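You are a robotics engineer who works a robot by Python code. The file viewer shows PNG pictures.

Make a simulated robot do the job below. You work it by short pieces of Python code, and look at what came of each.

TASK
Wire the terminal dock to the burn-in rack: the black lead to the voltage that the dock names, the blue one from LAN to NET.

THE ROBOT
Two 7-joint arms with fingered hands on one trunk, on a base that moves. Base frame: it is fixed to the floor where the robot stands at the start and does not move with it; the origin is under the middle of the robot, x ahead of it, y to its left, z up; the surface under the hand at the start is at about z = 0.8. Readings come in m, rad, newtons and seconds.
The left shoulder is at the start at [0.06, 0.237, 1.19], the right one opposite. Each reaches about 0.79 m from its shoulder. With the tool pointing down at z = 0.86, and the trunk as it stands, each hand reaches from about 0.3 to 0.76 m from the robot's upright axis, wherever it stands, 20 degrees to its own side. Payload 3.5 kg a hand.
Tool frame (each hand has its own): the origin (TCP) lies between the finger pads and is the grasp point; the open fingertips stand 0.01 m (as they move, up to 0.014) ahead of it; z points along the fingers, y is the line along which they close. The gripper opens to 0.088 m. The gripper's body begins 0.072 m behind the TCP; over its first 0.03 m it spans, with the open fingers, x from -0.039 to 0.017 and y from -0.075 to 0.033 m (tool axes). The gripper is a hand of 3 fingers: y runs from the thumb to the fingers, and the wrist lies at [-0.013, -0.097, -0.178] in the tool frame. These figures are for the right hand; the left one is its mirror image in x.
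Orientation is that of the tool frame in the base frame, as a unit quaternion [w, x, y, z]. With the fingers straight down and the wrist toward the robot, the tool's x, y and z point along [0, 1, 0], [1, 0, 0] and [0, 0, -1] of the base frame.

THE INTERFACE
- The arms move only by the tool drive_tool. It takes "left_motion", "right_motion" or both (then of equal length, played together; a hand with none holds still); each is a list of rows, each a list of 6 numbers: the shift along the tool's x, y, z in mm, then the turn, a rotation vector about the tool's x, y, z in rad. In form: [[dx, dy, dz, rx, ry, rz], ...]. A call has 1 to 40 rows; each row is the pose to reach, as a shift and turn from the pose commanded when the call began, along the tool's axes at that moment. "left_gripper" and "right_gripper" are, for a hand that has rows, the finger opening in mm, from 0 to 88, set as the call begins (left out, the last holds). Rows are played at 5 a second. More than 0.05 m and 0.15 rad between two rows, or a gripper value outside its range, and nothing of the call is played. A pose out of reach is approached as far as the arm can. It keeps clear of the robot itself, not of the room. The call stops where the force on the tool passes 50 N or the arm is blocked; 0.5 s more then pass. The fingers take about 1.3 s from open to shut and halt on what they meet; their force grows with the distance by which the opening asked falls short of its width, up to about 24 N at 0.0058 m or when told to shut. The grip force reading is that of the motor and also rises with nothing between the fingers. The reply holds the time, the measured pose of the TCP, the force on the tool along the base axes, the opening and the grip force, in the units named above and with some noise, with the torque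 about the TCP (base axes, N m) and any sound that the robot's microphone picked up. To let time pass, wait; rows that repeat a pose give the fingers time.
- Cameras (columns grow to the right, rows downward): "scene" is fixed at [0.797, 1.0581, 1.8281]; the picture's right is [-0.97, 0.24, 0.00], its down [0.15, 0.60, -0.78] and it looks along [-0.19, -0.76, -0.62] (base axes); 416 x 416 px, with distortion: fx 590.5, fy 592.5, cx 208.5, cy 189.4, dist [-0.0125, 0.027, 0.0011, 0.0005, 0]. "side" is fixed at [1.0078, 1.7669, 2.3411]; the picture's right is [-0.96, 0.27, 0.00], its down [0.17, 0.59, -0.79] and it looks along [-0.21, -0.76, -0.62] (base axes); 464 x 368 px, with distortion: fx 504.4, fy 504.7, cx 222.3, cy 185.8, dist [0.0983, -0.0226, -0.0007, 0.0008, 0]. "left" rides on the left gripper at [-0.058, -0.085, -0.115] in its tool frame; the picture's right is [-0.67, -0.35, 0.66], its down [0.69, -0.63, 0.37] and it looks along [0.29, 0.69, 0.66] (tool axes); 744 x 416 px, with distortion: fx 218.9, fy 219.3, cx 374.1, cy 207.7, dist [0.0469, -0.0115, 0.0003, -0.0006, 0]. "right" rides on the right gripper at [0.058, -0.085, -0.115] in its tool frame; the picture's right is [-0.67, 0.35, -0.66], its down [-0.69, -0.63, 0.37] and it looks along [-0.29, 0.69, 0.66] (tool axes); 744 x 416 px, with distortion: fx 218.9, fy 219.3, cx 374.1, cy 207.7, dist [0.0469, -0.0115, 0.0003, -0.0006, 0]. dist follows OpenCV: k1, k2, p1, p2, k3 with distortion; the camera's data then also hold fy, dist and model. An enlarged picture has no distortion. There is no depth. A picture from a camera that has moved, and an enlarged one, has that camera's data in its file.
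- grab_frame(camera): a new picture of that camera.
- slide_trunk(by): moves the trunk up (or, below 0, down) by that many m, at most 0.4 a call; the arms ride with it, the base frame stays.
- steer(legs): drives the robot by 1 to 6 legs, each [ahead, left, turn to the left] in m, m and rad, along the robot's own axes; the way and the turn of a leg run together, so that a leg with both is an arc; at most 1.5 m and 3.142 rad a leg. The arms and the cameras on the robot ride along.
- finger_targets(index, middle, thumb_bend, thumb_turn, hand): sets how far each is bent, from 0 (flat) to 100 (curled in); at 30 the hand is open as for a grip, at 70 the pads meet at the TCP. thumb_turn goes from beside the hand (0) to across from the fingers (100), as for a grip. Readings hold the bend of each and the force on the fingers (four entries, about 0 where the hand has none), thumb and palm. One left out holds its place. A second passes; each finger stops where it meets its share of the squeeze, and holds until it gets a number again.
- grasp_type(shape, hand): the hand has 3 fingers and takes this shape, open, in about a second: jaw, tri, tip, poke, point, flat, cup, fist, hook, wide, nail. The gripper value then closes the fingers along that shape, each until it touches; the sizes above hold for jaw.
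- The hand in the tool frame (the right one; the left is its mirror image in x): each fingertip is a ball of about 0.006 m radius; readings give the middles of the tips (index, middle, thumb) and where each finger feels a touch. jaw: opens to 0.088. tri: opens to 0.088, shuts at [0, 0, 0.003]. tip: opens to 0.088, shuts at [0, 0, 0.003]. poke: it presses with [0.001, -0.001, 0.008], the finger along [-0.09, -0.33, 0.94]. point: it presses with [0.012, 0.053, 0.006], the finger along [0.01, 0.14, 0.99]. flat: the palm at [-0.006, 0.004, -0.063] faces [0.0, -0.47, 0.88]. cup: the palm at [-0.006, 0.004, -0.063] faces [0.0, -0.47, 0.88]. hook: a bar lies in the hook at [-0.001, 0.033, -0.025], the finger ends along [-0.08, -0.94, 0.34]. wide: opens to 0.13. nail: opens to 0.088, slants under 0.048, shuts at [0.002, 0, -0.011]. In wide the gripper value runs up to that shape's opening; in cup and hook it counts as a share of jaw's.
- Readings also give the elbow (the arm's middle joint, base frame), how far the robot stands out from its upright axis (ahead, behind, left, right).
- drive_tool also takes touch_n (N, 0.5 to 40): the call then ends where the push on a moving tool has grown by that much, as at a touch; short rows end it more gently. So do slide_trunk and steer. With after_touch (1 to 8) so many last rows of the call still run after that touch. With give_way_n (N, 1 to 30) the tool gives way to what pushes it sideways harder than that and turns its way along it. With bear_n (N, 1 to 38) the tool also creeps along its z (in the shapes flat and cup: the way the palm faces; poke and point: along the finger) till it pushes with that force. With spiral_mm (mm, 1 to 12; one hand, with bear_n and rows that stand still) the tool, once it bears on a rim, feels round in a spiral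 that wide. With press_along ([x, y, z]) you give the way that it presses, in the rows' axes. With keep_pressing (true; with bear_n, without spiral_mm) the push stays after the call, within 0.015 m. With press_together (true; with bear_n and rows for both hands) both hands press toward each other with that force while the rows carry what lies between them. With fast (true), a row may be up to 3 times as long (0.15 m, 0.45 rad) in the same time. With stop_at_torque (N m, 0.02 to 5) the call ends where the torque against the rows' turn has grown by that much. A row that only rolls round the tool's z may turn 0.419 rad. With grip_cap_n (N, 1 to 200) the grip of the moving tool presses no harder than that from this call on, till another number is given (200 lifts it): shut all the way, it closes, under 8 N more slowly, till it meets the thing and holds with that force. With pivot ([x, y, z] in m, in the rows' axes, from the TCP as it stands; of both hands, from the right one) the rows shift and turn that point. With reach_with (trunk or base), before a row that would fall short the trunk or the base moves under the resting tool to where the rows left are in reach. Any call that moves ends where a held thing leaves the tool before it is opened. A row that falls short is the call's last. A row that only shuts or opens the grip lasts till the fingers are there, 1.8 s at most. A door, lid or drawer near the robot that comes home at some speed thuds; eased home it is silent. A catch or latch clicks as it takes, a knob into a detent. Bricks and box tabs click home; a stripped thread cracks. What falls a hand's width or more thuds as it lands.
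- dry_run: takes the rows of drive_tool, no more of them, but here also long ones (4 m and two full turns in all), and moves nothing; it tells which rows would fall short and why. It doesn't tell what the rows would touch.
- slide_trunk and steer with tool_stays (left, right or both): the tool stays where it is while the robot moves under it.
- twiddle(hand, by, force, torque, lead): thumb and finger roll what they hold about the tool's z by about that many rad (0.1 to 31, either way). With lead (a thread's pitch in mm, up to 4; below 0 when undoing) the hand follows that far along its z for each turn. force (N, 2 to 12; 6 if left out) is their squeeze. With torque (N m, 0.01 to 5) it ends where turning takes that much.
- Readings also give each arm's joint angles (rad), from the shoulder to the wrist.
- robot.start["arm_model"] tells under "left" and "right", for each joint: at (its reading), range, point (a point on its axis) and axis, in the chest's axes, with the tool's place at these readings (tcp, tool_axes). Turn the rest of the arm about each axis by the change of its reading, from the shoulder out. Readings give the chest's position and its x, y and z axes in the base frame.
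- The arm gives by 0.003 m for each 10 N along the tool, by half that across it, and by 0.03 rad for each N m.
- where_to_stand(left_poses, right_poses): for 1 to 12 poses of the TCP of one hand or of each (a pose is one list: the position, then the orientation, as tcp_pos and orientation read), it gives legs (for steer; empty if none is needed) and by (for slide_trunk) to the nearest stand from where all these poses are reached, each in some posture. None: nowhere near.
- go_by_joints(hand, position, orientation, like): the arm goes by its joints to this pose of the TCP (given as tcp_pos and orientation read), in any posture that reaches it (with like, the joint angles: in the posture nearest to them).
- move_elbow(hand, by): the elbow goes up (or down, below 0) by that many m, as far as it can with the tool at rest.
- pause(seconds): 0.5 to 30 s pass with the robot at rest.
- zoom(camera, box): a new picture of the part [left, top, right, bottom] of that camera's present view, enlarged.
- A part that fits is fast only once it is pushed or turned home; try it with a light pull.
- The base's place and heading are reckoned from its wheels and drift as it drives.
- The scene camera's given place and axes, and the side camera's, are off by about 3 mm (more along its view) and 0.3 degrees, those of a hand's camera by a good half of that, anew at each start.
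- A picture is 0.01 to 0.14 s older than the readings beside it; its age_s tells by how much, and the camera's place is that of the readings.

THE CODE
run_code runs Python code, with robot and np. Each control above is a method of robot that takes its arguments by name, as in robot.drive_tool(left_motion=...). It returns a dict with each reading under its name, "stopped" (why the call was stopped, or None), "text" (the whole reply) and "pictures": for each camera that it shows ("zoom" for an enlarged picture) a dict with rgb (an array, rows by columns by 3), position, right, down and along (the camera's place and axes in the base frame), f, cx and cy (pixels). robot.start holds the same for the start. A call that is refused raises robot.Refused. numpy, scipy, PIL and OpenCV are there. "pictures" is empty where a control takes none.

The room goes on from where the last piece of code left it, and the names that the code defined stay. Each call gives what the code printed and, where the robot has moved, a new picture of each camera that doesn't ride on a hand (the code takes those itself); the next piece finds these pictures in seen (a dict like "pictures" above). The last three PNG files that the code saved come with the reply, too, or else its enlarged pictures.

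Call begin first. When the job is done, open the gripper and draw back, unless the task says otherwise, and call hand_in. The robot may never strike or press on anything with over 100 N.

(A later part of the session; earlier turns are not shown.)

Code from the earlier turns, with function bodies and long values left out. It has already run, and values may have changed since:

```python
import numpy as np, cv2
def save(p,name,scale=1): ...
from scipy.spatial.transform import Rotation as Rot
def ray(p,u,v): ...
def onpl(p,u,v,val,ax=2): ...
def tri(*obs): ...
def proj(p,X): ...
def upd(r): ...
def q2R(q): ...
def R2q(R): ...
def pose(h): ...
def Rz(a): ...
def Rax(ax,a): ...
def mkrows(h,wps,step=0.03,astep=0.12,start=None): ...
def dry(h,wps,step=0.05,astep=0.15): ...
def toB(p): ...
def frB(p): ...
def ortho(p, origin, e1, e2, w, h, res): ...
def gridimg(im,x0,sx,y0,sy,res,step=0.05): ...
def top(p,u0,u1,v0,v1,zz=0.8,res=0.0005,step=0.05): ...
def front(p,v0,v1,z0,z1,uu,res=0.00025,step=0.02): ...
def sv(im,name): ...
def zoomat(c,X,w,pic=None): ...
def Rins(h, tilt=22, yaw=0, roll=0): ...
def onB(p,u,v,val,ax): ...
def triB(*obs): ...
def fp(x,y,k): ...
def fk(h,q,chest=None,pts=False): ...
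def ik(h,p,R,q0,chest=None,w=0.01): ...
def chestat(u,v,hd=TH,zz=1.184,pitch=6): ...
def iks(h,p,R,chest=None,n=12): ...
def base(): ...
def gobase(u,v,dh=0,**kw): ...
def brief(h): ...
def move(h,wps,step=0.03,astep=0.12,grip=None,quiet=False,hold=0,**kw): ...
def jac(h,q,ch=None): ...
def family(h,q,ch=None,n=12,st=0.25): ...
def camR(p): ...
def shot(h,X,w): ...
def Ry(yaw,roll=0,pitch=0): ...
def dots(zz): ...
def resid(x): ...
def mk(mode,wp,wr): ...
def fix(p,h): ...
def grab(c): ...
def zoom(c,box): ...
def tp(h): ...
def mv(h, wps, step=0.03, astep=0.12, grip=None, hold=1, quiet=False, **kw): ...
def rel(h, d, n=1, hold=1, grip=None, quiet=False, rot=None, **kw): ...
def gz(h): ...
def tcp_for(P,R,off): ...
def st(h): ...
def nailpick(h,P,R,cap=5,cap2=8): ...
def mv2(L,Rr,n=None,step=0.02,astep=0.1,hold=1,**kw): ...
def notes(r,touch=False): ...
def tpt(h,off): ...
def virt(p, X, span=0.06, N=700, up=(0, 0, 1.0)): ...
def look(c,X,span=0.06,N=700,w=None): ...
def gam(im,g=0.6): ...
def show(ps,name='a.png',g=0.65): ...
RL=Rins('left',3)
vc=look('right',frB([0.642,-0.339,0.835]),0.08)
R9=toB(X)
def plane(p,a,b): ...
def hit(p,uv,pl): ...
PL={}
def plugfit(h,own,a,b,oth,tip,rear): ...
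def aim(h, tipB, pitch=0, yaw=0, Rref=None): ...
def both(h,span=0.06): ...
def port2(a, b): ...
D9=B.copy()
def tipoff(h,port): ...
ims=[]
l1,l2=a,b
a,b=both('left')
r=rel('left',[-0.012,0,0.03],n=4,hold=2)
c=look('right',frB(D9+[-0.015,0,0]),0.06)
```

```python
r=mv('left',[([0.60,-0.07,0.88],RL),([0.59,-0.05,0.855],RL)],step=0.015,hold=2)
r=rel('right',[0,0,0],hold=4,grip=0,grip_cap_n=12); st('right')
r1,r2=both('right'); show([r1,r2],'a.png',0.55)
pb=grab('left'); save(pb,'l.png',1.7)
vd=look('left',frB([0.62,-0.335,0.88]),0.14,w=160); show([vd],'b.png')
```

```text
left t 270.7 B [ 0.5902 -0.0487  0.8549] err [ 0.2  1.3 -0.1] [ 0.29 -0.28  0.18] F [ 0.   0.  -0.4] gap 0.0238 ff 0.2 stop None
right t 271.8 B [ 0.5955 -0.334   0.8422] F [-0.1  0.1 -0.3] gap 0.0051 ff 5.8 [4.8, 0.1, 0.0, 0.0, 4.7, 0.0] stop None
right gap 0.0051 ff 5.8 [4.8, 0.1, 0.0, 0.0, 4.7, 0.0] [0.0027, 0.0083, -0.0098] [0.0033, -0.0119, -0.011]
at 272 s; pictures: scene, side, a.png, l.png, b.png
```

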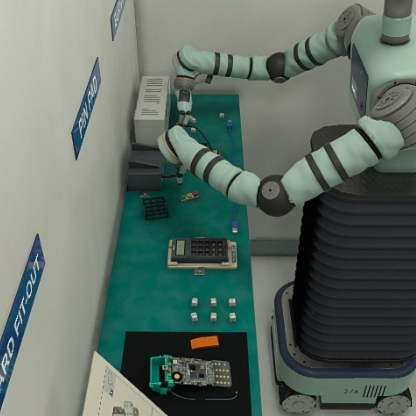

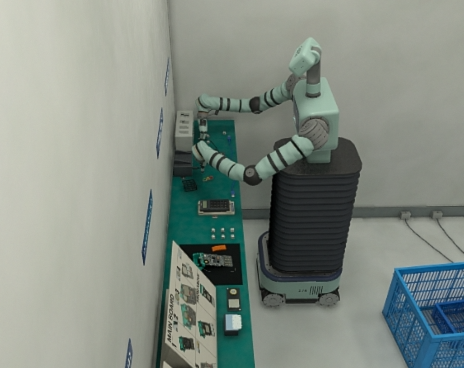

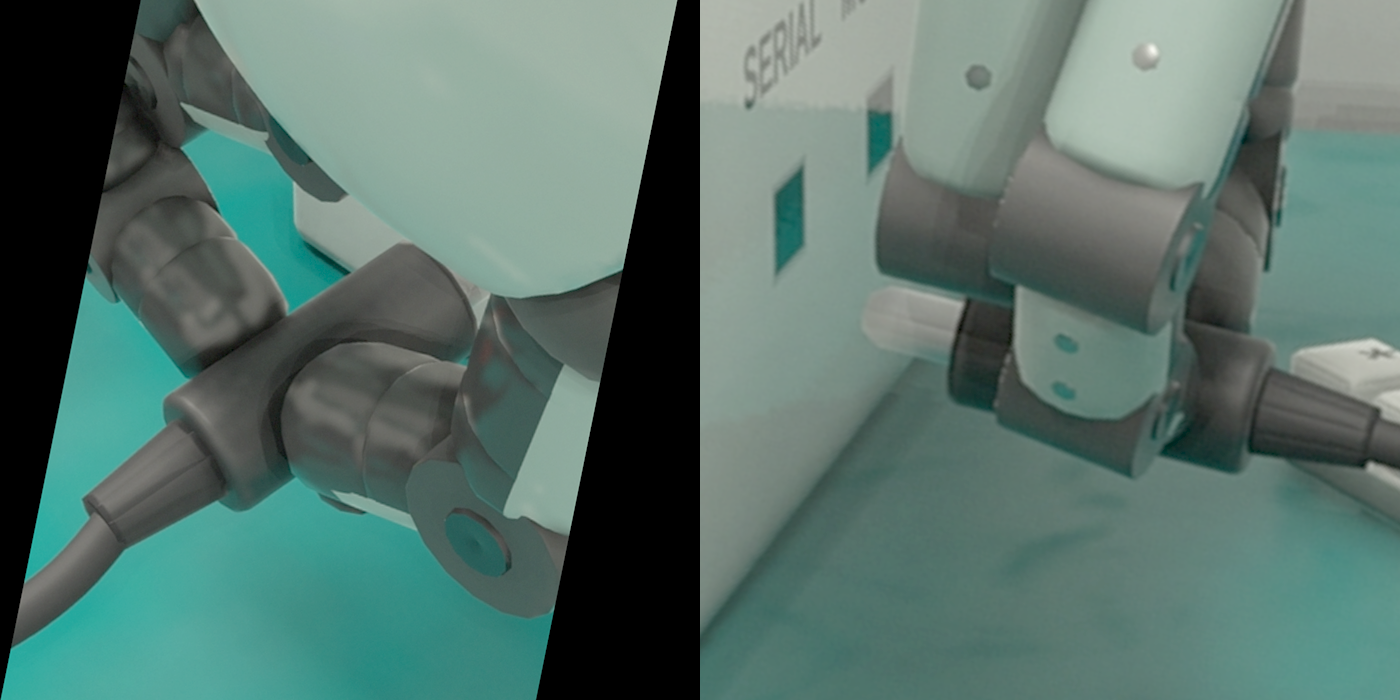

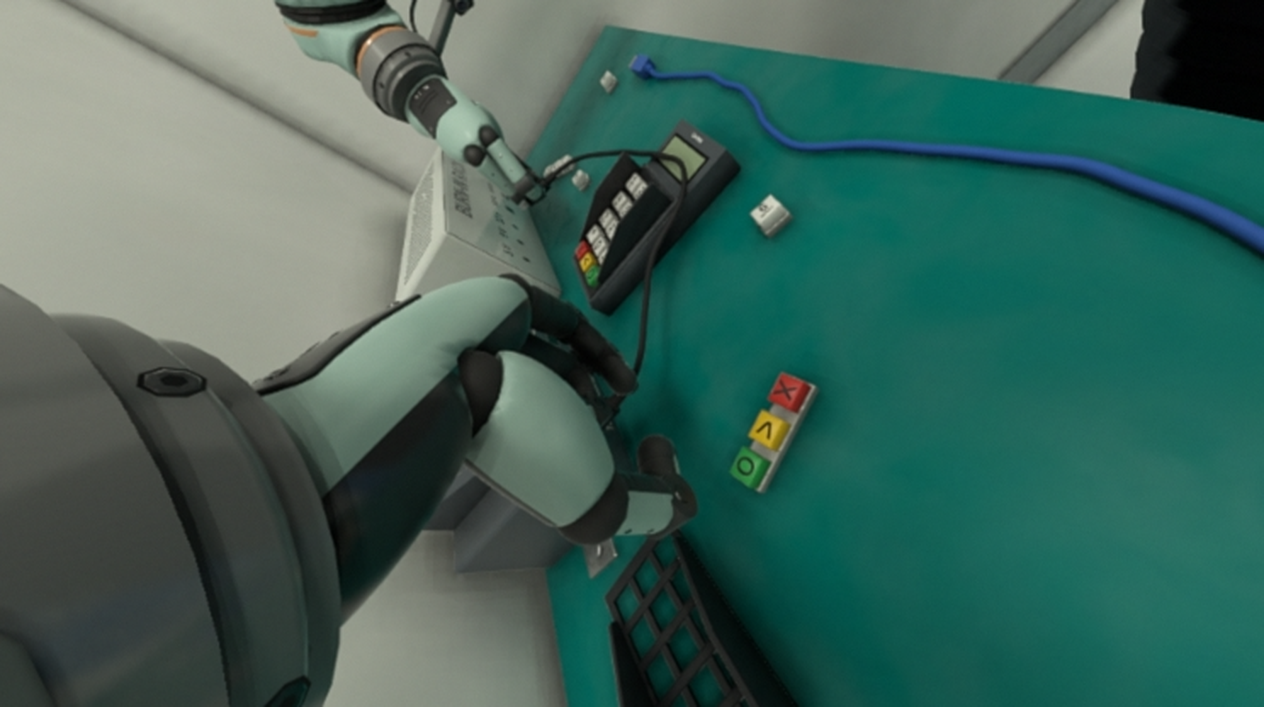

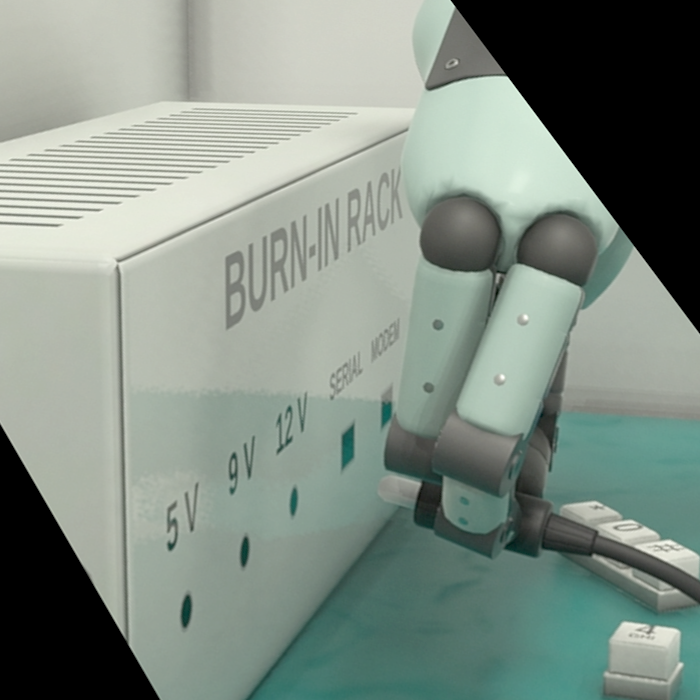

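```python
RR=Rins('right',7)
T=tcp_for([0.603,-0.333,0.8075],RR,[0.003,0,-0.0115]); print(T)
r=mv('right',[(T+[0,0,0.02],RR)],step=0.008,hold=1)
pa=grab('right'); save(pa,'r.png',1.7)
r=mv('right',[(T+[0,0,0.007],RR)],step=0.004,hold=1)
r=rel('right',[0,0,-0.010],n=7,hold=0,touch_n=2.5); st('right')
r1,r2=both('right'); show([r1,r2],'a.png',0.55)
```

```text
[ 0.6074 -0.333   0.7965]
right t 273.1 B [ 0.6078 -0.3321  0.817 ] err [0.4 0.9 0.5] [ 0.11 -0.02 -0.13] F [0.6 0.5 0. ] gap 0.0051 ff 5.2 stop None
right t 274.2 B [ 0.6069 -0.3337  0.8033] err [-0.5 -0.7 -0.2] [-0.31 -0.02  0.34] F [ 0.2 -0.6 -0.4] gap 0.0052 ff 5.3 stop None
right t 275.8 B [ 0.6058 -0.3347  0.7992] F [-0.3  0.1  1.3] gap 0.0062 ff 7.1 [7.3, 0.0, 0.0, 0.0, 6.5, 0.0] stop stopped in row 6 (right hand): the force on the tool changed by as much as was asked; the commanded pose now lies on the row's line, as far along as the tool got
  >> stopped in row 6 (right hand): the force on the tool changed by as much as was asked; the commanded pose now lies on the row's line, as far along as the tool got
right gap 0.0062 ff 7.1 [7.3, 0.0, 0.0, 0.0, 6.5, 0.0] [0.0035, 0.0072, -0.0107] [0.0022, -0.0126, -0.012]
at 276 s; pictures: scene, side, r.png, a.png
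```

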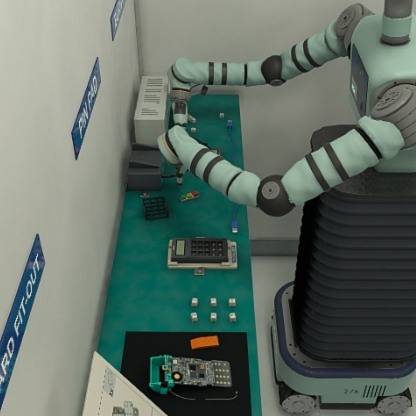

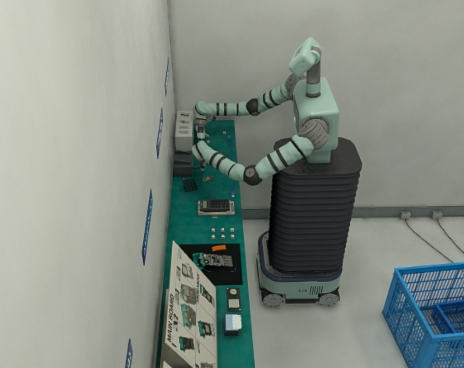

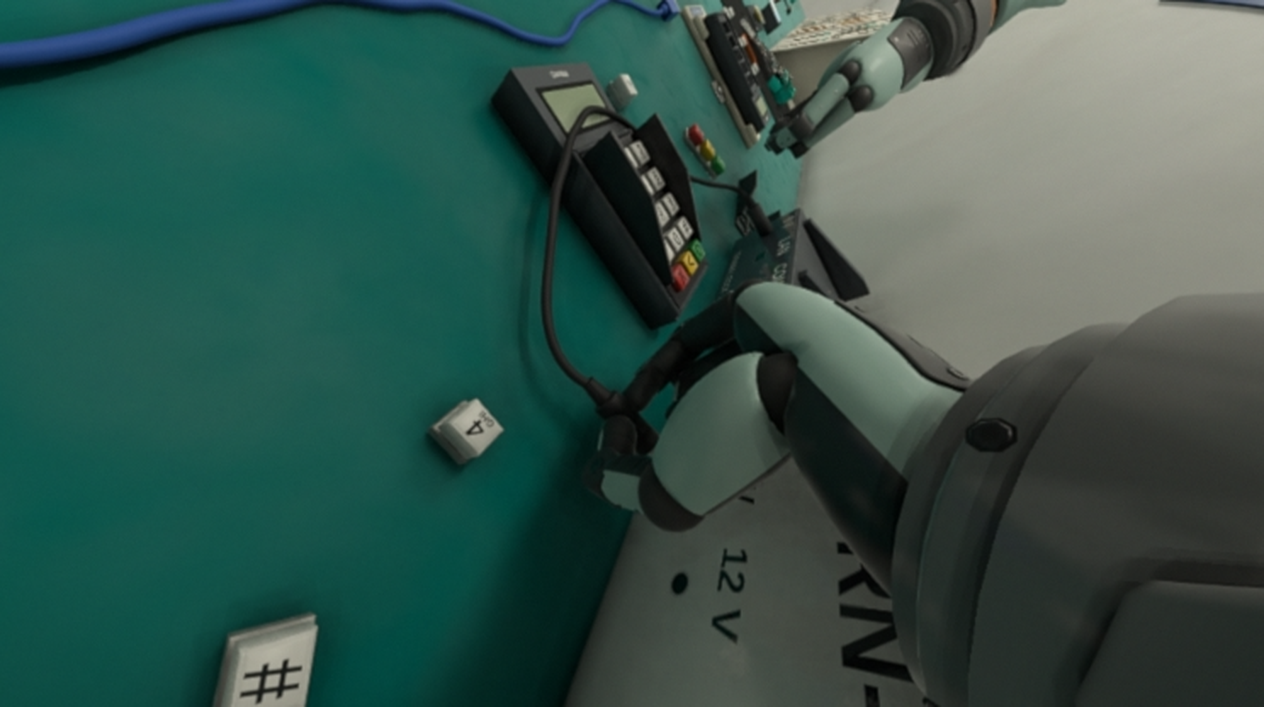

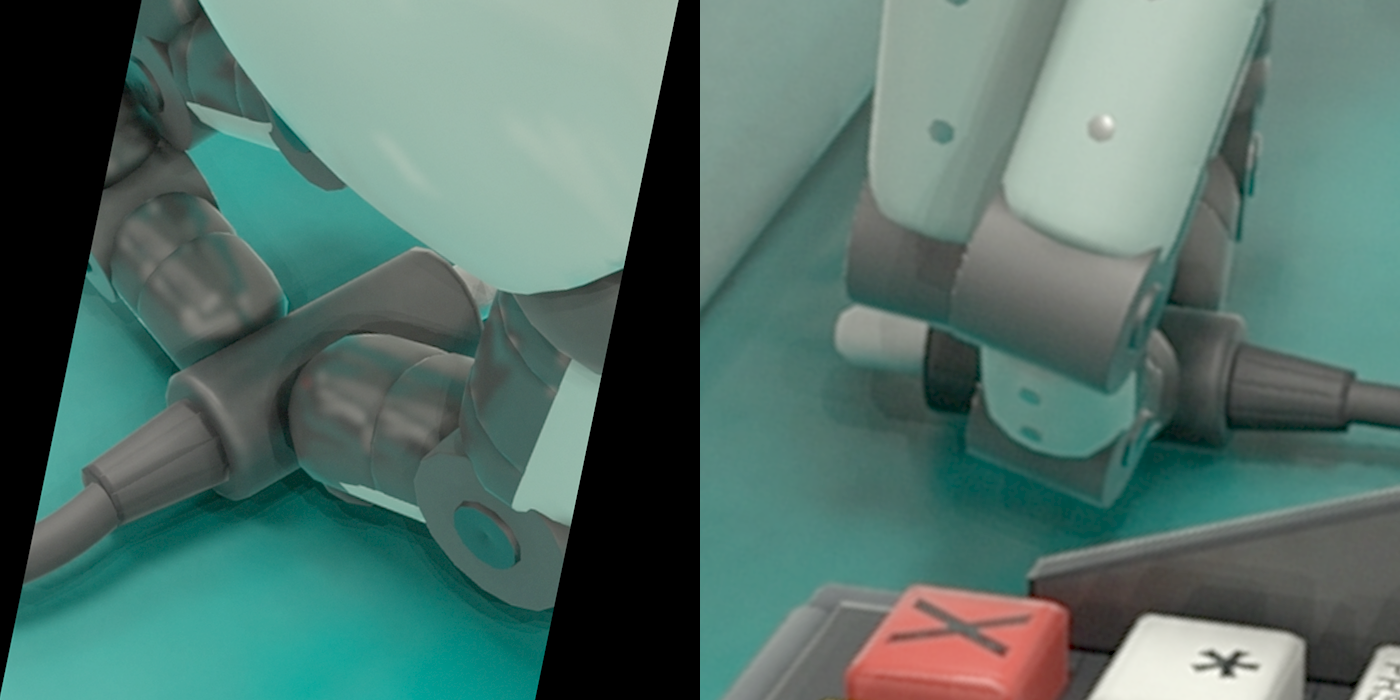

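```python
r=rel('right',[0,0,-0.001],n=1,hold=2)
r=rel('right',[0,0,0],n=1,hold=5,grip=14); st('right')
r1,r2=both('right'); show([r1,r2],'a.png',0.55)
za=zoomat('right',frB([0.605,-0.335,0.806]),130)
sv(gam(top(za,0.56,0.645,-0.37,-0.30,zz=0.806,res=0.00015,step=0.01)),'p.png')
```

```text
right t 276.7 B [ 0.6063 -0.3338  0.7986] F [ 1.  -0.   2.4] gap 0.0062 ff 12.1 [10.0, 0.1, 0.0, 0.0, 9.7, 0.0] stop None
right t 278.7 B [ 0.6066 -0.3346  0.7976] F [0.3 0.1 0.9] gap 0.0148 ff 0.0 [0.0, 0.0, 0.0, 0.0, 0.3, 0.0] stop None
right gap 0.0148 ff 0.0 [0.0, 0.0, 0.0, 0.0, 0.3, 0.0] [0.0015, 0.0129, -0.0098] [0.0021, -0.0142, -0.0115]
at 279 s; pictures: scene, side, a.png, p.png
```

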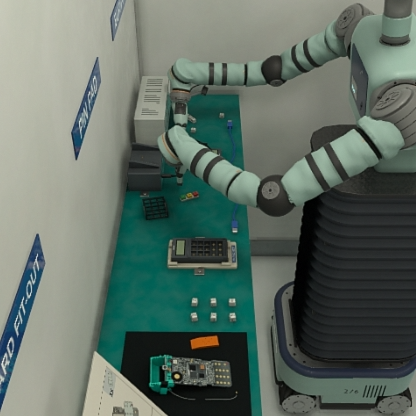

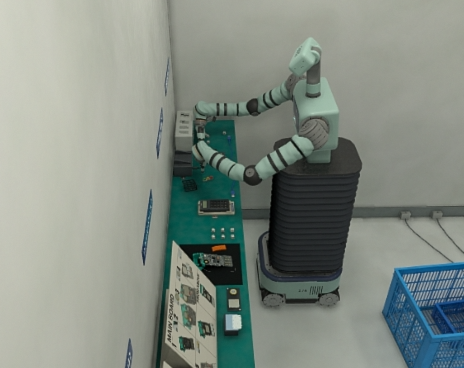

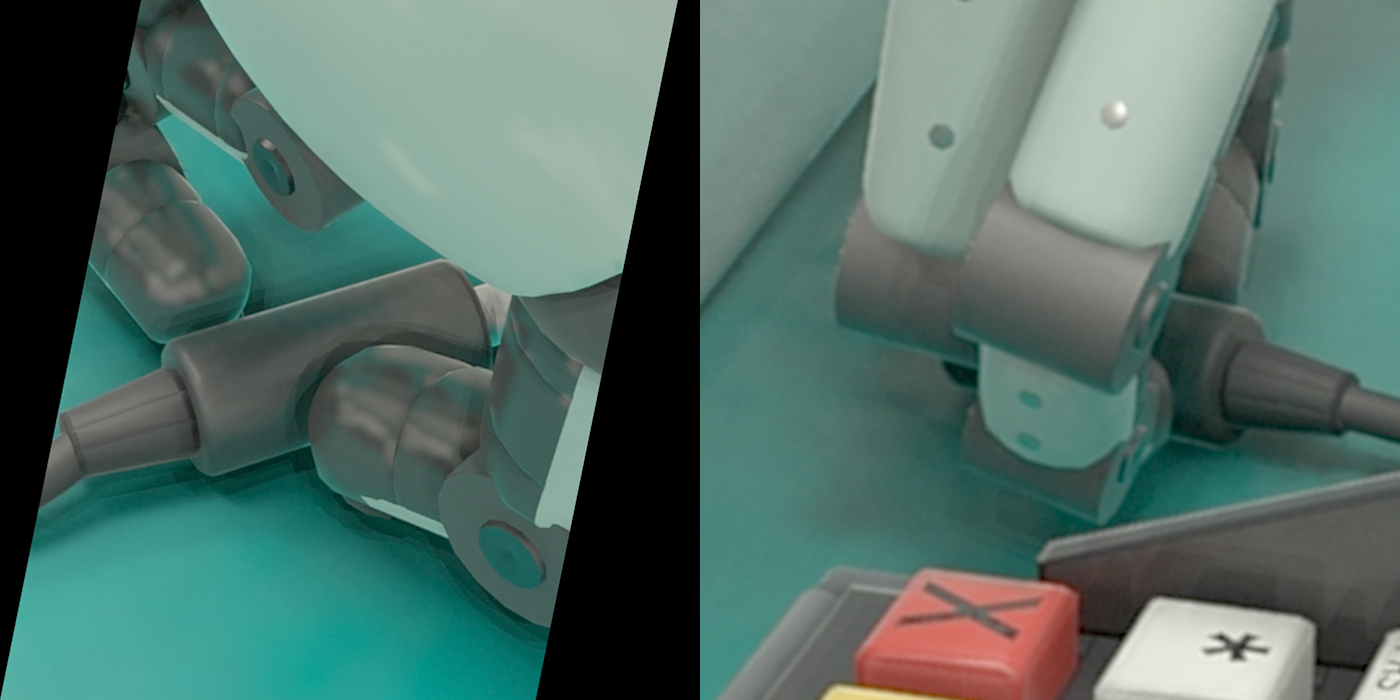

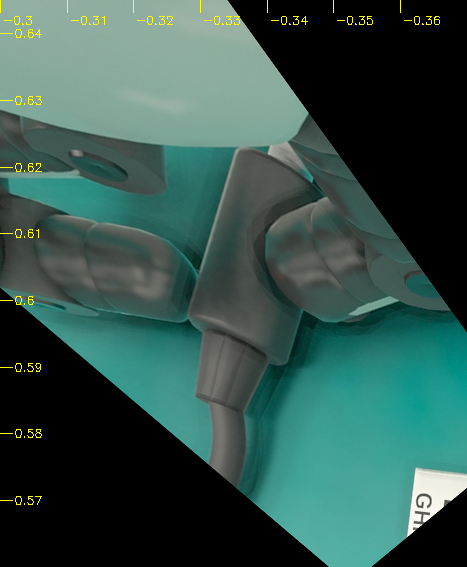

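```python
r=rel('right',[-0.0038,-0.002,0.0015],n=4,hold=2,rot=[0,0,-13],pivot=[0.002,0,-0.011])
za=zoomat('right',frB([0.605,-0.335,0.806]),130); t1=gam(top(za,0.56,0.645,-0.37,-0.30,zz=0.806,res=0.00015,step=0.01))
r=rel('right',[0,0,0],hold=6,bear_n=3)
r=rel('right',[0,0,0],hold=8,grip=0,grip_cap_n=5,bear_n=3); st('right'); notes(r,True)
za=zoomat('right',frB([0.605,-0.335,0.806]),130); t2=gam(top(za,0.56,0.645,-0.37,-0.30,zz=0.806,res=0.00015,step=0.01))
sv(np.hstack([t1,t2]),'p.png')
r1,r2=both('right'); show([r1,r2],'a.png',0.55)
```

```text
right t 280.0 B [ 0.6029 -0.3374  0.7989] F [-0.3  0.7  0.3] gap 0.0147 ff 0.0 [0.1, 0.1, 0.0, 0.0, 0.0, 0.1] stop None
right t 281.8 B [ 0.6035 -0.3356  0.7945] F [0.3 0.4 1.6] gap 0.0149 ff 0.0 [3.8, 0.0, 0.0, 0.0, 0.0, 0.1] stop None
right t 284.1 B [ 0.6037 -0.3359  0.7941] F [0.1 0.5 2.4] gap 0.0104 ff 5.3 [5.5, 0.0, 0.1, 0.0, 3.6, 0.0] stop None
right gap 0.0104 ff 5.3 [5.5, 0.0, 0.1, 0.0, 3.6, 0.0] [0.0039, 0.0104, -0.0119] [0.0023, -0.0112, -0.0125]
  >> right_touch: [[0.0041, 0.008, -0.0086], -, [0.002, -0.0063, -0.0119]]
at 284 s; pictures: scene, side, p.png, a.png
```

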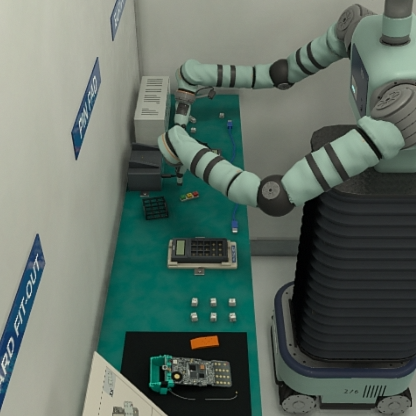

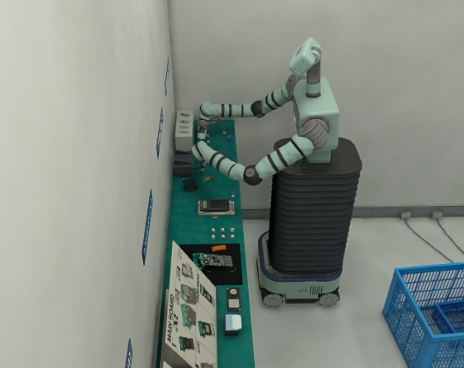

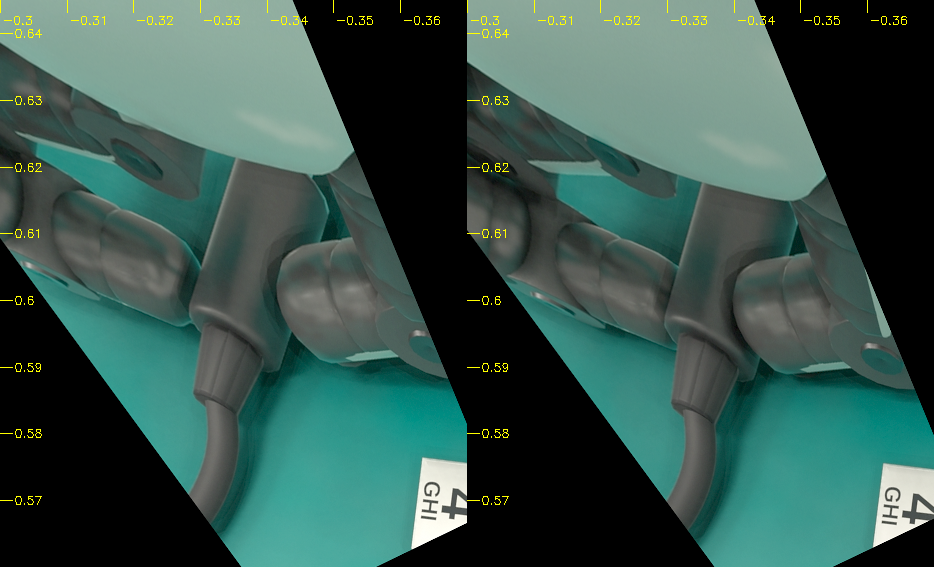

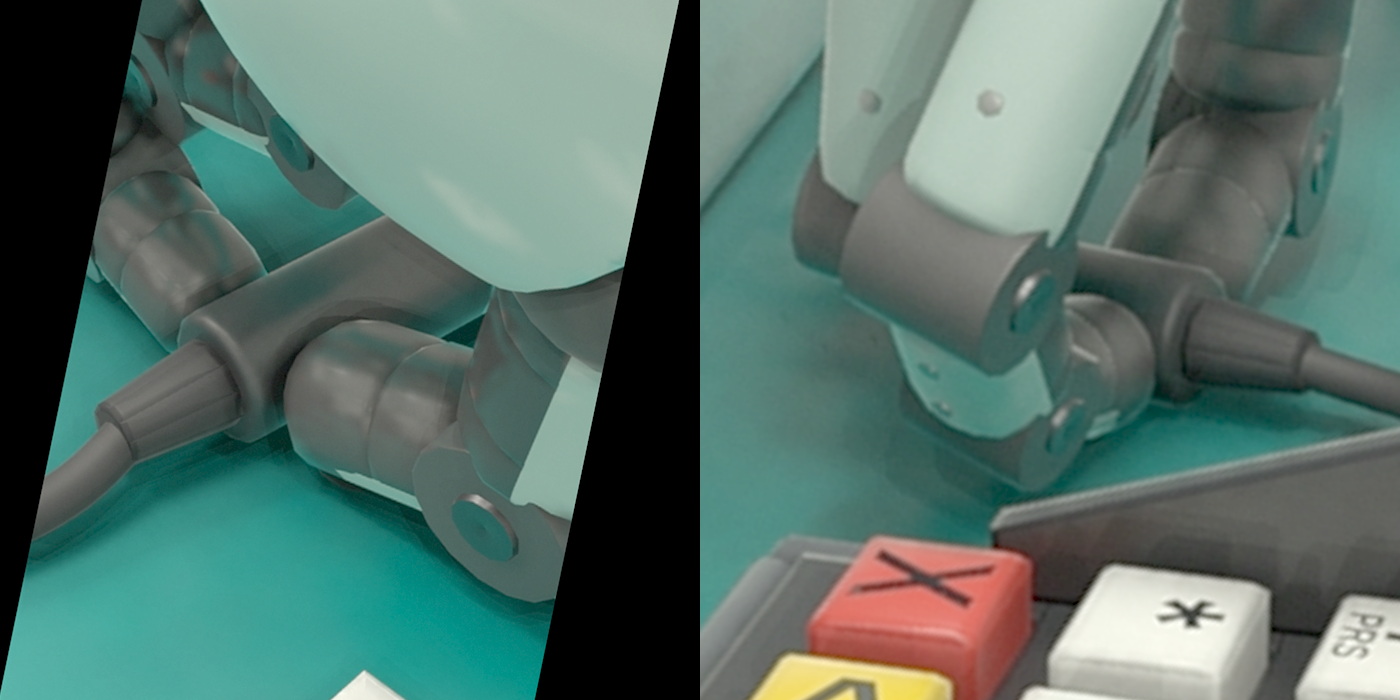

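```python
r=rel('right',[0,0,0.001],hold=3,grip=0,grip_cap_n=10); st('right')
r=rel('right',[0,0,0.012],n=3,hold=1); st('right')
if not r['stopped']:
    r=mv('right',[([0.604,-0.335,0.826],RR)],step=0.006,astep=0.06,hold=2); st('right')
PL['right']=(np.array([-0.0265,-0.002,-0.008]),np.array([-1,0,0.]))
r1,r2=both('right'); show([r1,r2],'a.png',0.55)
vd=look('left',frB(R9+[-0.008,0,0]),0.04); show([vd],'b.png',0.8)
```

```text
right t 285.0 B [ 0.6039 -0.3354  0.7942] F [0.1 0.3 2.8] gap 0.0093 ff 10.2 [9.4, 0.1, 0.1, 0.0, 7.6, 0.0] stop None
right gap 0.0093 ff 10.2 [9.4, 0.1, 0.1, 0.0, 7.6, 0.0] [0.0031, 0.0088, -0.0098] [0.0014, -0.009, -0.0122]
right t 286.1 B [ 0.6034 -0.3382  0.8071] F [ 0.2 -0.7  0.1] gap 0.0092 ff 9.7 [7.2, 0.0, 0.1, 0.0, 7.3, 0.0] stop None
right gap 0.0092 ff 9.7 [7.2, 0.0, 0.1, 0.0, 7.3, 0.0] [0.0031, 0.0088, -0.0098] [0.0014, -0.009, -0.0122]
right t 287.3 B [ 0.6041 -0.333   0.8258] err [ 0.1  2.  -0.2] [-0.01  0.01  0.23] F [ 0.  -0.4 -0.6] gap 0.0092 ff 9.9 stop None
right gap 0.0092 ff 9.9 [7.2, 0.1, 0.0, 0.0, 7.0, 0.0] [0.0031, 0.0088, -0.0098] [0.0014, -0.009, -0.0122]
at 287 s; pictures: scene, side, a.png, b.png
```

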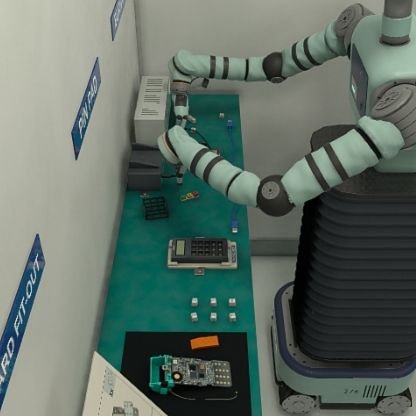

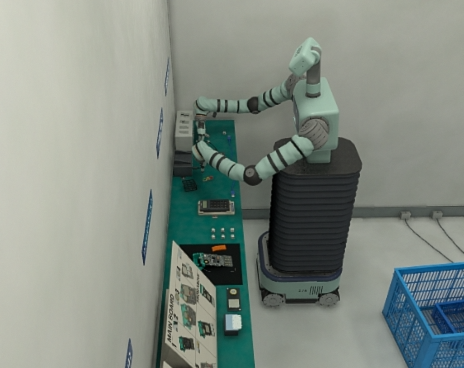

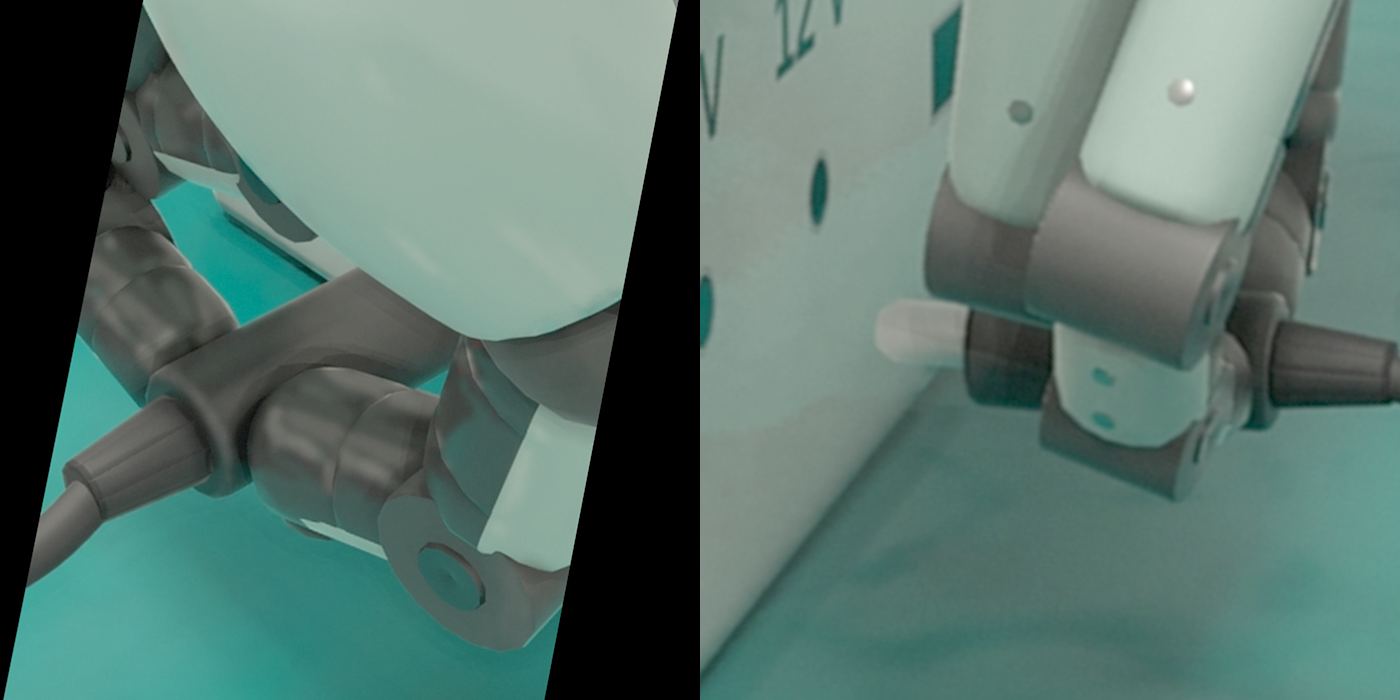

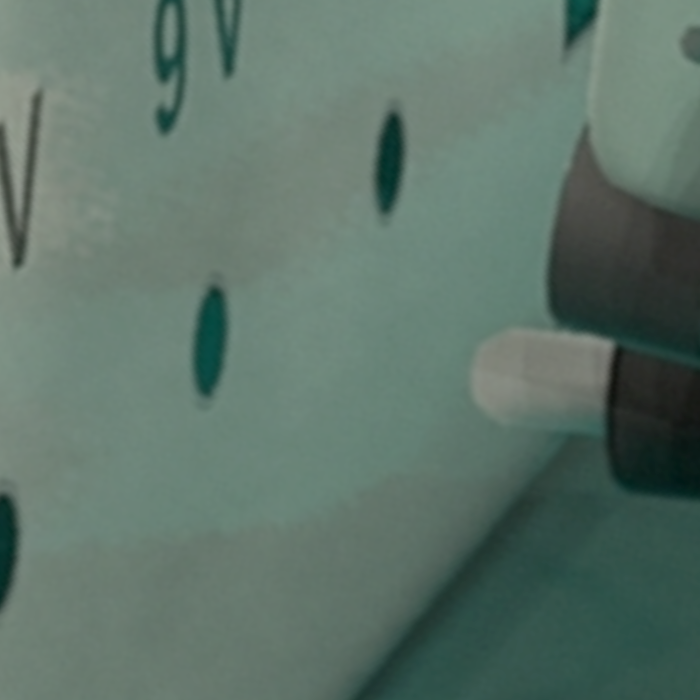

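```python
plugfit('right',r1,(85,492),(375,333),r2,(177,329),(690,372))
A,B=port2((vc,(341,335)),(vd,(210,341))); print(A,B); R9=B.copy()
P,RRi=aim('right',R9+[-0.004,0,0],Rref=RR); print(P,np.degrees(toB(Rot.from_matrix(RRi@RR.T).as_rotvec())))
r=mv('right',[(P,RRi)],step=0.003,hold=2,touch_n=3); print(tipoff('right',R9))
r1,r2=both('right'); show([r1,r2],'a.png',0.55)
vd=look('left',frB(R9+[-0.008,0,0]),0.04); show([vd],'b.png',0.8); st('right')
```

```text
right tip [ 0.6271 -0.3357  0.8352] len 0.0451 yaw -2.0 pitch -0.1 in tool (array([-0.024 , -0.0028, -0.0066]), array([-0.9915, -0.0392,  0.1241])) rear tri [0.0011, 0.0011]
[ 0.6434 -0.3371  0.8353] [ 0.6432 -0.3371  0.8353]
[ 0.6161 -0.3352  0.8257] [ 0.     -0.1331  2.2451]
right t 289.2 B [ 0.6164 -0.3365  0.8266] err [ 0.2 -1.3  0.8] [ 0.19  0.16 -0.45] F [-0.   0.1 -0.6] gap 0.0092 ff 10.6 stop None
[-3.7 -1.6  0.8]
right gap 0.0092 ff 10.6 [7.3, 0.0, 0.0, 0.1, 6.9, 0.0] [0.0031, 0.0088, -0.0098] [0.0014, -0.009, -0.0122]
at 289 s; pictures: scene, side, a.png, b.png
```

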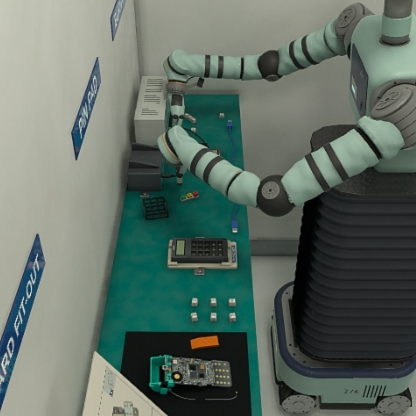

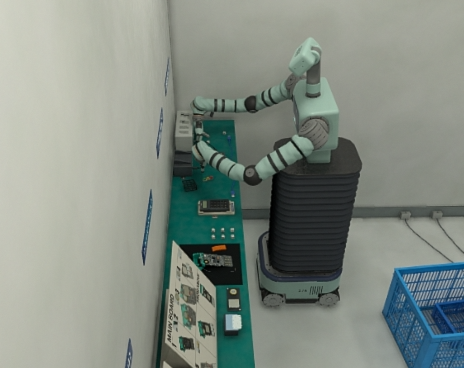

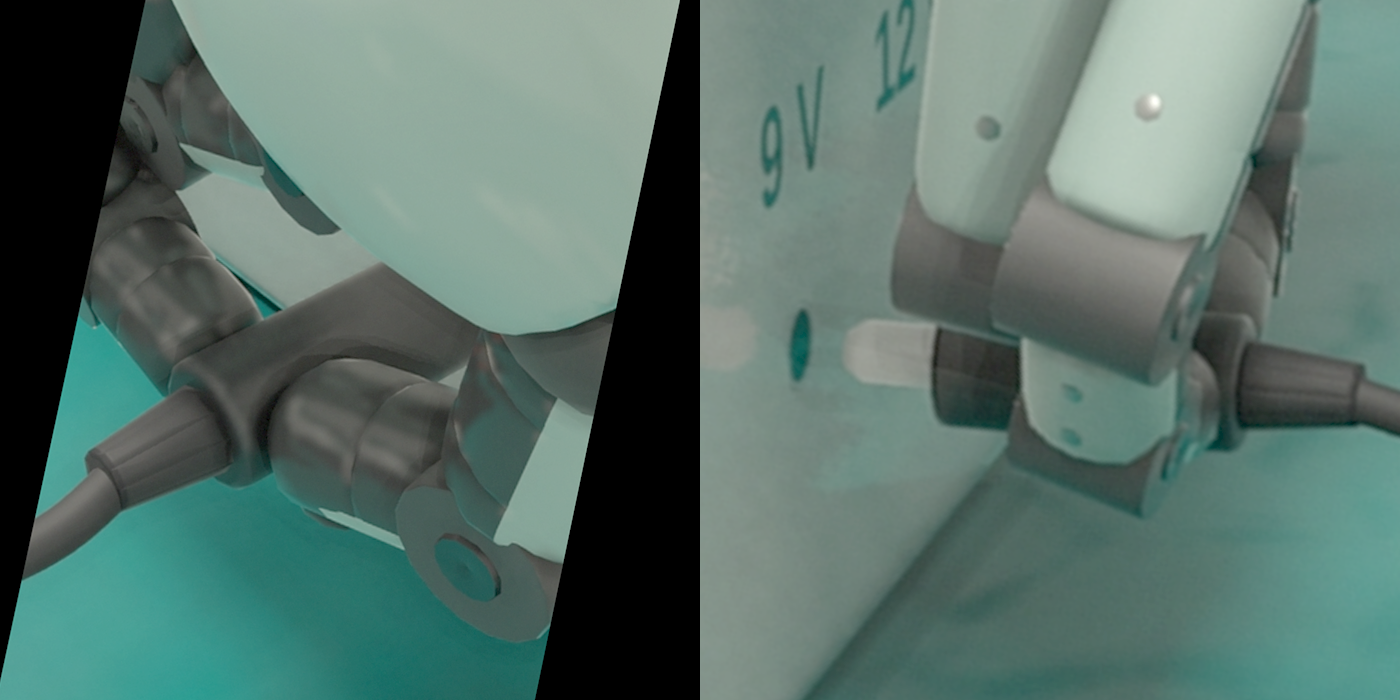

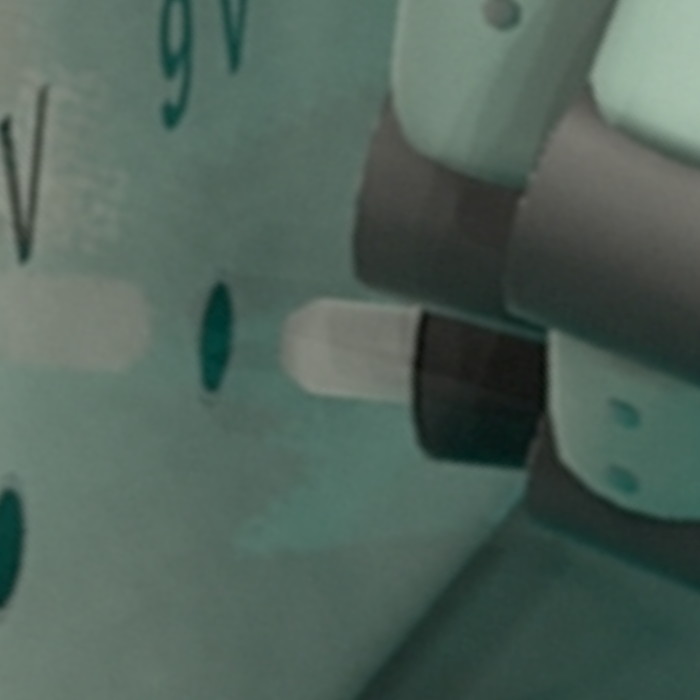

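```python
r=rel('right',[0.007,0,-0.0002],n=7,hold=2,touch_n=4,grip=0,grip_cap_n=15); print(tipoff('right',R9))
r1,r2=both('right'); show([r1,r2],'a.png',0.55); st('right')
```

```text
right t 291.4 B [ 0.6217 -0.335   0.8262] F [-2.7  0.7  0.3] gap 0.0073 ff 15.0 [12.4, 0.0, 0.0, 0.0, 11.7, 0.0] stop None
[1.6 0.1 0.5]
right gap 0.0073 ff 15.0 [12.4, 0.0, 0.0, 0.0, 11.7, 0.0] [0.0031, 0.0088, -0.0098] [0.0031, -0.0098, -0.0118]
at 291 s; pictures: scene, side, a.png
```

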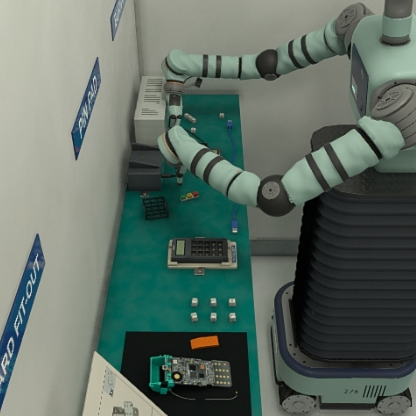

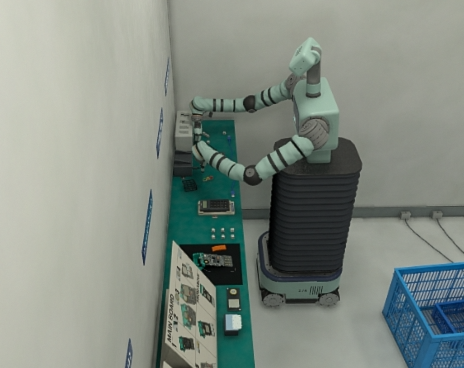

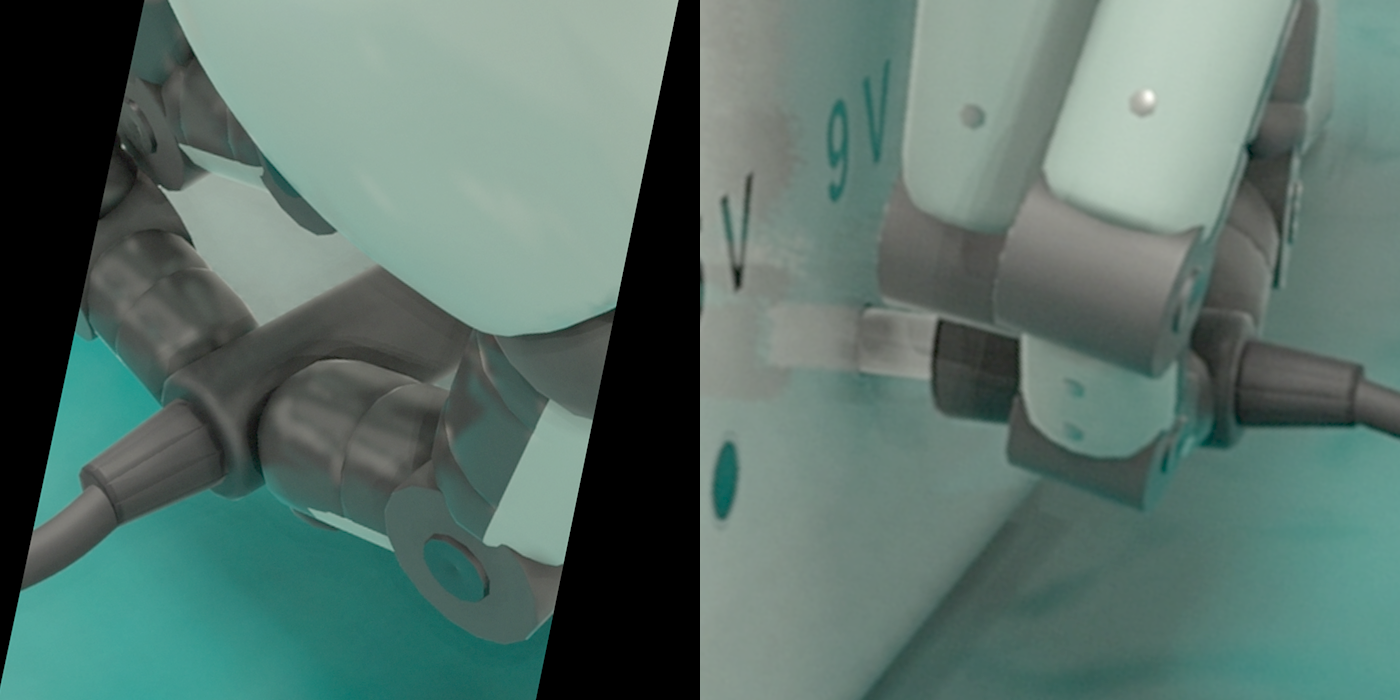

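```python
r=rel('right',[0.003,0,0.0003],n=3,hold=2)
r=rel('right',[0.002,0,0.0003],n=4,hold=2,rot=[0,-6,0],pivot=[0.003,-0.001,-0.010],grip=0,grip_cap_n=18)
snap='snap' in r['text']
for i in range(6):
    if snap or r['stopped'] or abs(toB(r['right_mean force'])[0])>14: break
    r=rel('right',[0.0015,0,0],n=2,hold=2); snap='snap' in r['text']
r1,r2=both('right'); show([r1,r2],'a.png',0.55); st('right'); print(snap)
```

```text
right t 292.5 B [ 0.6244 -0.3363  0.8265] F [-4.7  1.2 -0.3] gap 0.0073 ff 14.7 [12.8, 0.1, 0.0, 0.1, 11.6, 0.0] stop None
right t 293.8 B [ 0.6279 -0.3358  0.826 ] F [-4.6  1.5 -1.3] gap 0.0067 ff 17.9 [17.2, 0.0, 0.0, 0.0, 16.3, 0.0] stop None
right t 294.8 B [ 0.6283 -0.3366  0.8257] F [-8.   1.7 -1.4] gap 0.0067 ff 18.0 [17.4, 0.1, 0.0, 0.0, 15.8, 0.1] stop None
right t 295.6 B [ 0.6296 -0.3355  0.8256] F [-9.7  1.7 -1.7] gap 0.0072 ff 17.6 [17.4, 0.1, 0.0, 0.0, 15.3, 0.0] stop None
right t 296.5 B [ 0.6301 -0.3352  0.8269] F [-12.2   1.9  -1.3] gap 0.0072 ff 17.8 [17.6, 0.0, 0.1, 0.0, 15.5, 0.0] stop None
right t 297.4 B [ 0.6328 -0.3372  0.8257] F [-10.    1.6  -0.2] gap 0.0071 ff 17.8 [16.4, 0.0, 0.1, 0.0, 15.3, 0.1] stop None
right t 298.3 B [ 0.6333 -0.3353  0.8251] F [-9.9  2.  -0.3] gap 0.0071 ff 17.6 [16.4, 0.0, 0.0, 0.0, 15.1, 0.1] stop None
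  >> heard: snap
right gap 0.0071 ff 17.6 [16.4, 0.0, 0.0, 0.0, 15.1, 0.1] [0.0043, 0.009, -0.0106] [0.0039, -0.009, -0.0118]
True
at 298 s; pictures: scene, side, a.png
```

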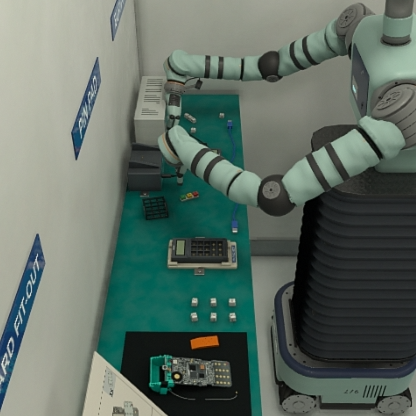

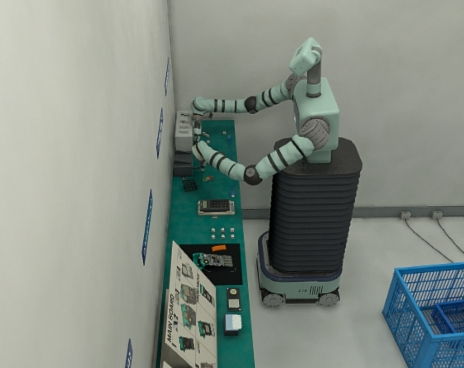

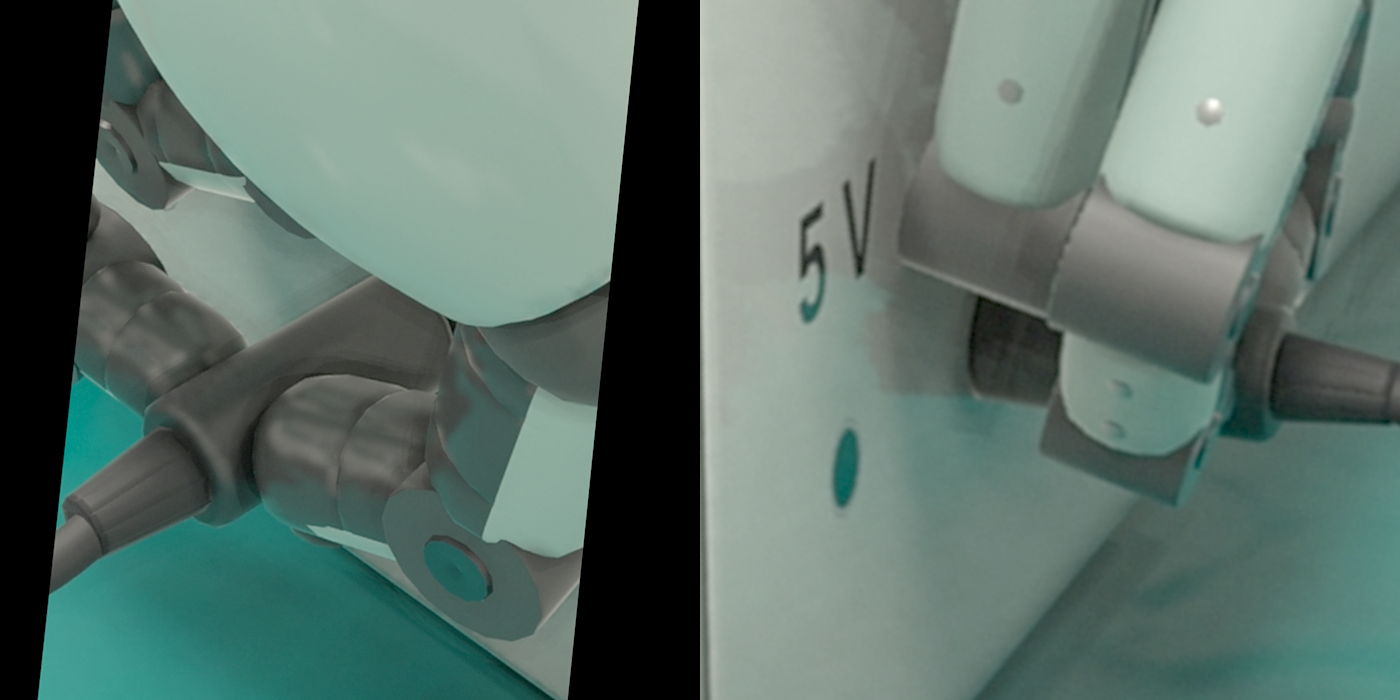

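```python
r=rel('right',[0.001,0,0],n=1,hold=2)
for i in range(8):
    r=rel('right',[-0.002 if i<2 else -0.001,0,0],n=1,hold=3)
    if toB(r['right_mean force'])[0]>1.2: break
r=rel('right',[0,0,0],hold=6,grip=24)
r=rel('right',[-0.012,0,0.03],n=4,hold=1)
c=look('left',frB(R9+[-0.015,0,0]),0.06)
r=mv2(([0.56,0.02,0.96],RL),([0.57,-0.33,0.95],RR))
pa=grab('right'); pb=grab('left')
za=zoomat('right',frB([0.56,-0.28,0.82]),420)
show([c],'a.png')
sv(np.vstack([top(pa,0.40,0.68,-0.60,0.14,zz=0.81,res=0.0006),top(pb,0.40,0.68,-0.60,0.14,zz=0.81,res=0.0006)]),'p.png')
```

```text
right t 299.0 B [ 0.6336 -0.3353  0.825 ] F [-11.8   2.3  -0.2] gap 0.0071 ff 17.8 [16.5, 0.0, 0.0, 0.1, 15.2, 0.1] stop None
right t 299.9 B [ 0.6336 -0.3353  0.8252] F [-9.9  1.8  0.1] gap 0.007 ff 17.7 [16.6, 0.0, 0.1, 0.0, 15.4, 0.0] stop None
right t 300.8 B [ 0.6334 -0.3363  0.8264] F [-4.9  1.6 -0.1] gap 0.0069 ff 18.5 [16.5, 0.0, 0.1, 0.1, 15.5, 0.0] stop None
right t 301.7 B [ 0.6329 -0.3364  0.8266] F [-3.   1.3 -0.5] gap 0.0068 ff 18.1 [16.2, 0.0, 0.0, 0.0, 15.4, 0.1] stop None
right t 302.6 B [ 0.6317 -0.3364  0.826 ] F [-0.5  1.  -0.2] gap 0.0067 ff 18.1 [15.9, 0.0, 0.0, 0.0, 15.3, 0.0] stop None
right t 303.5 B [ 0.6313 -0.3365  0.8258] F [ 2.1 -0.   0.1] gap 0.0066 ff 17.2 [15.5, 0.0, 0.0, 0.0, 16.0, 0.0] stop None
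right t 305.9 B [ 0.6297 -0.3353  0.8266] F [0.3 0.1 0. ] gap 0.0232 ff 0.1 [0.0, 0.1, 0.1, 0.1, 0.0, 0.1] stop None
right t 307.1 B [ 0.6191 -0.3365  0.857 ] F [0.1 0.  0.1] gap 0.0232 ff 0.0 [0.0, 0.1, 0.1, 0.0, 0.1, 0.0] stop None
left t 309.0 B [0.5615 0.0202 0.96  ] err [ 1.5  0.2 -0. ] [-0.3  0.2  0.3] F [ 0.2 -0.   0.3] gap 0.0238 el [0.35 0.31 1.07] [ 1.02  0.7  -0.66  1.58  1.98 -1.61 -0.25]
right t 309.0 B [ 0.5692 -0.3316  0.9499] err [-0.8 -1.6 -0.1] [-0.1 -0.4  0.3] F [0.3 0.6 0.4] gap 0.0232 el [ 0.29 -0.49  1.03] [ 0.74  0.8  -0.19  1.5   2.13 -1.99 -0.52]
at 309 s; pictures: scene, side, a.png, p.png
```

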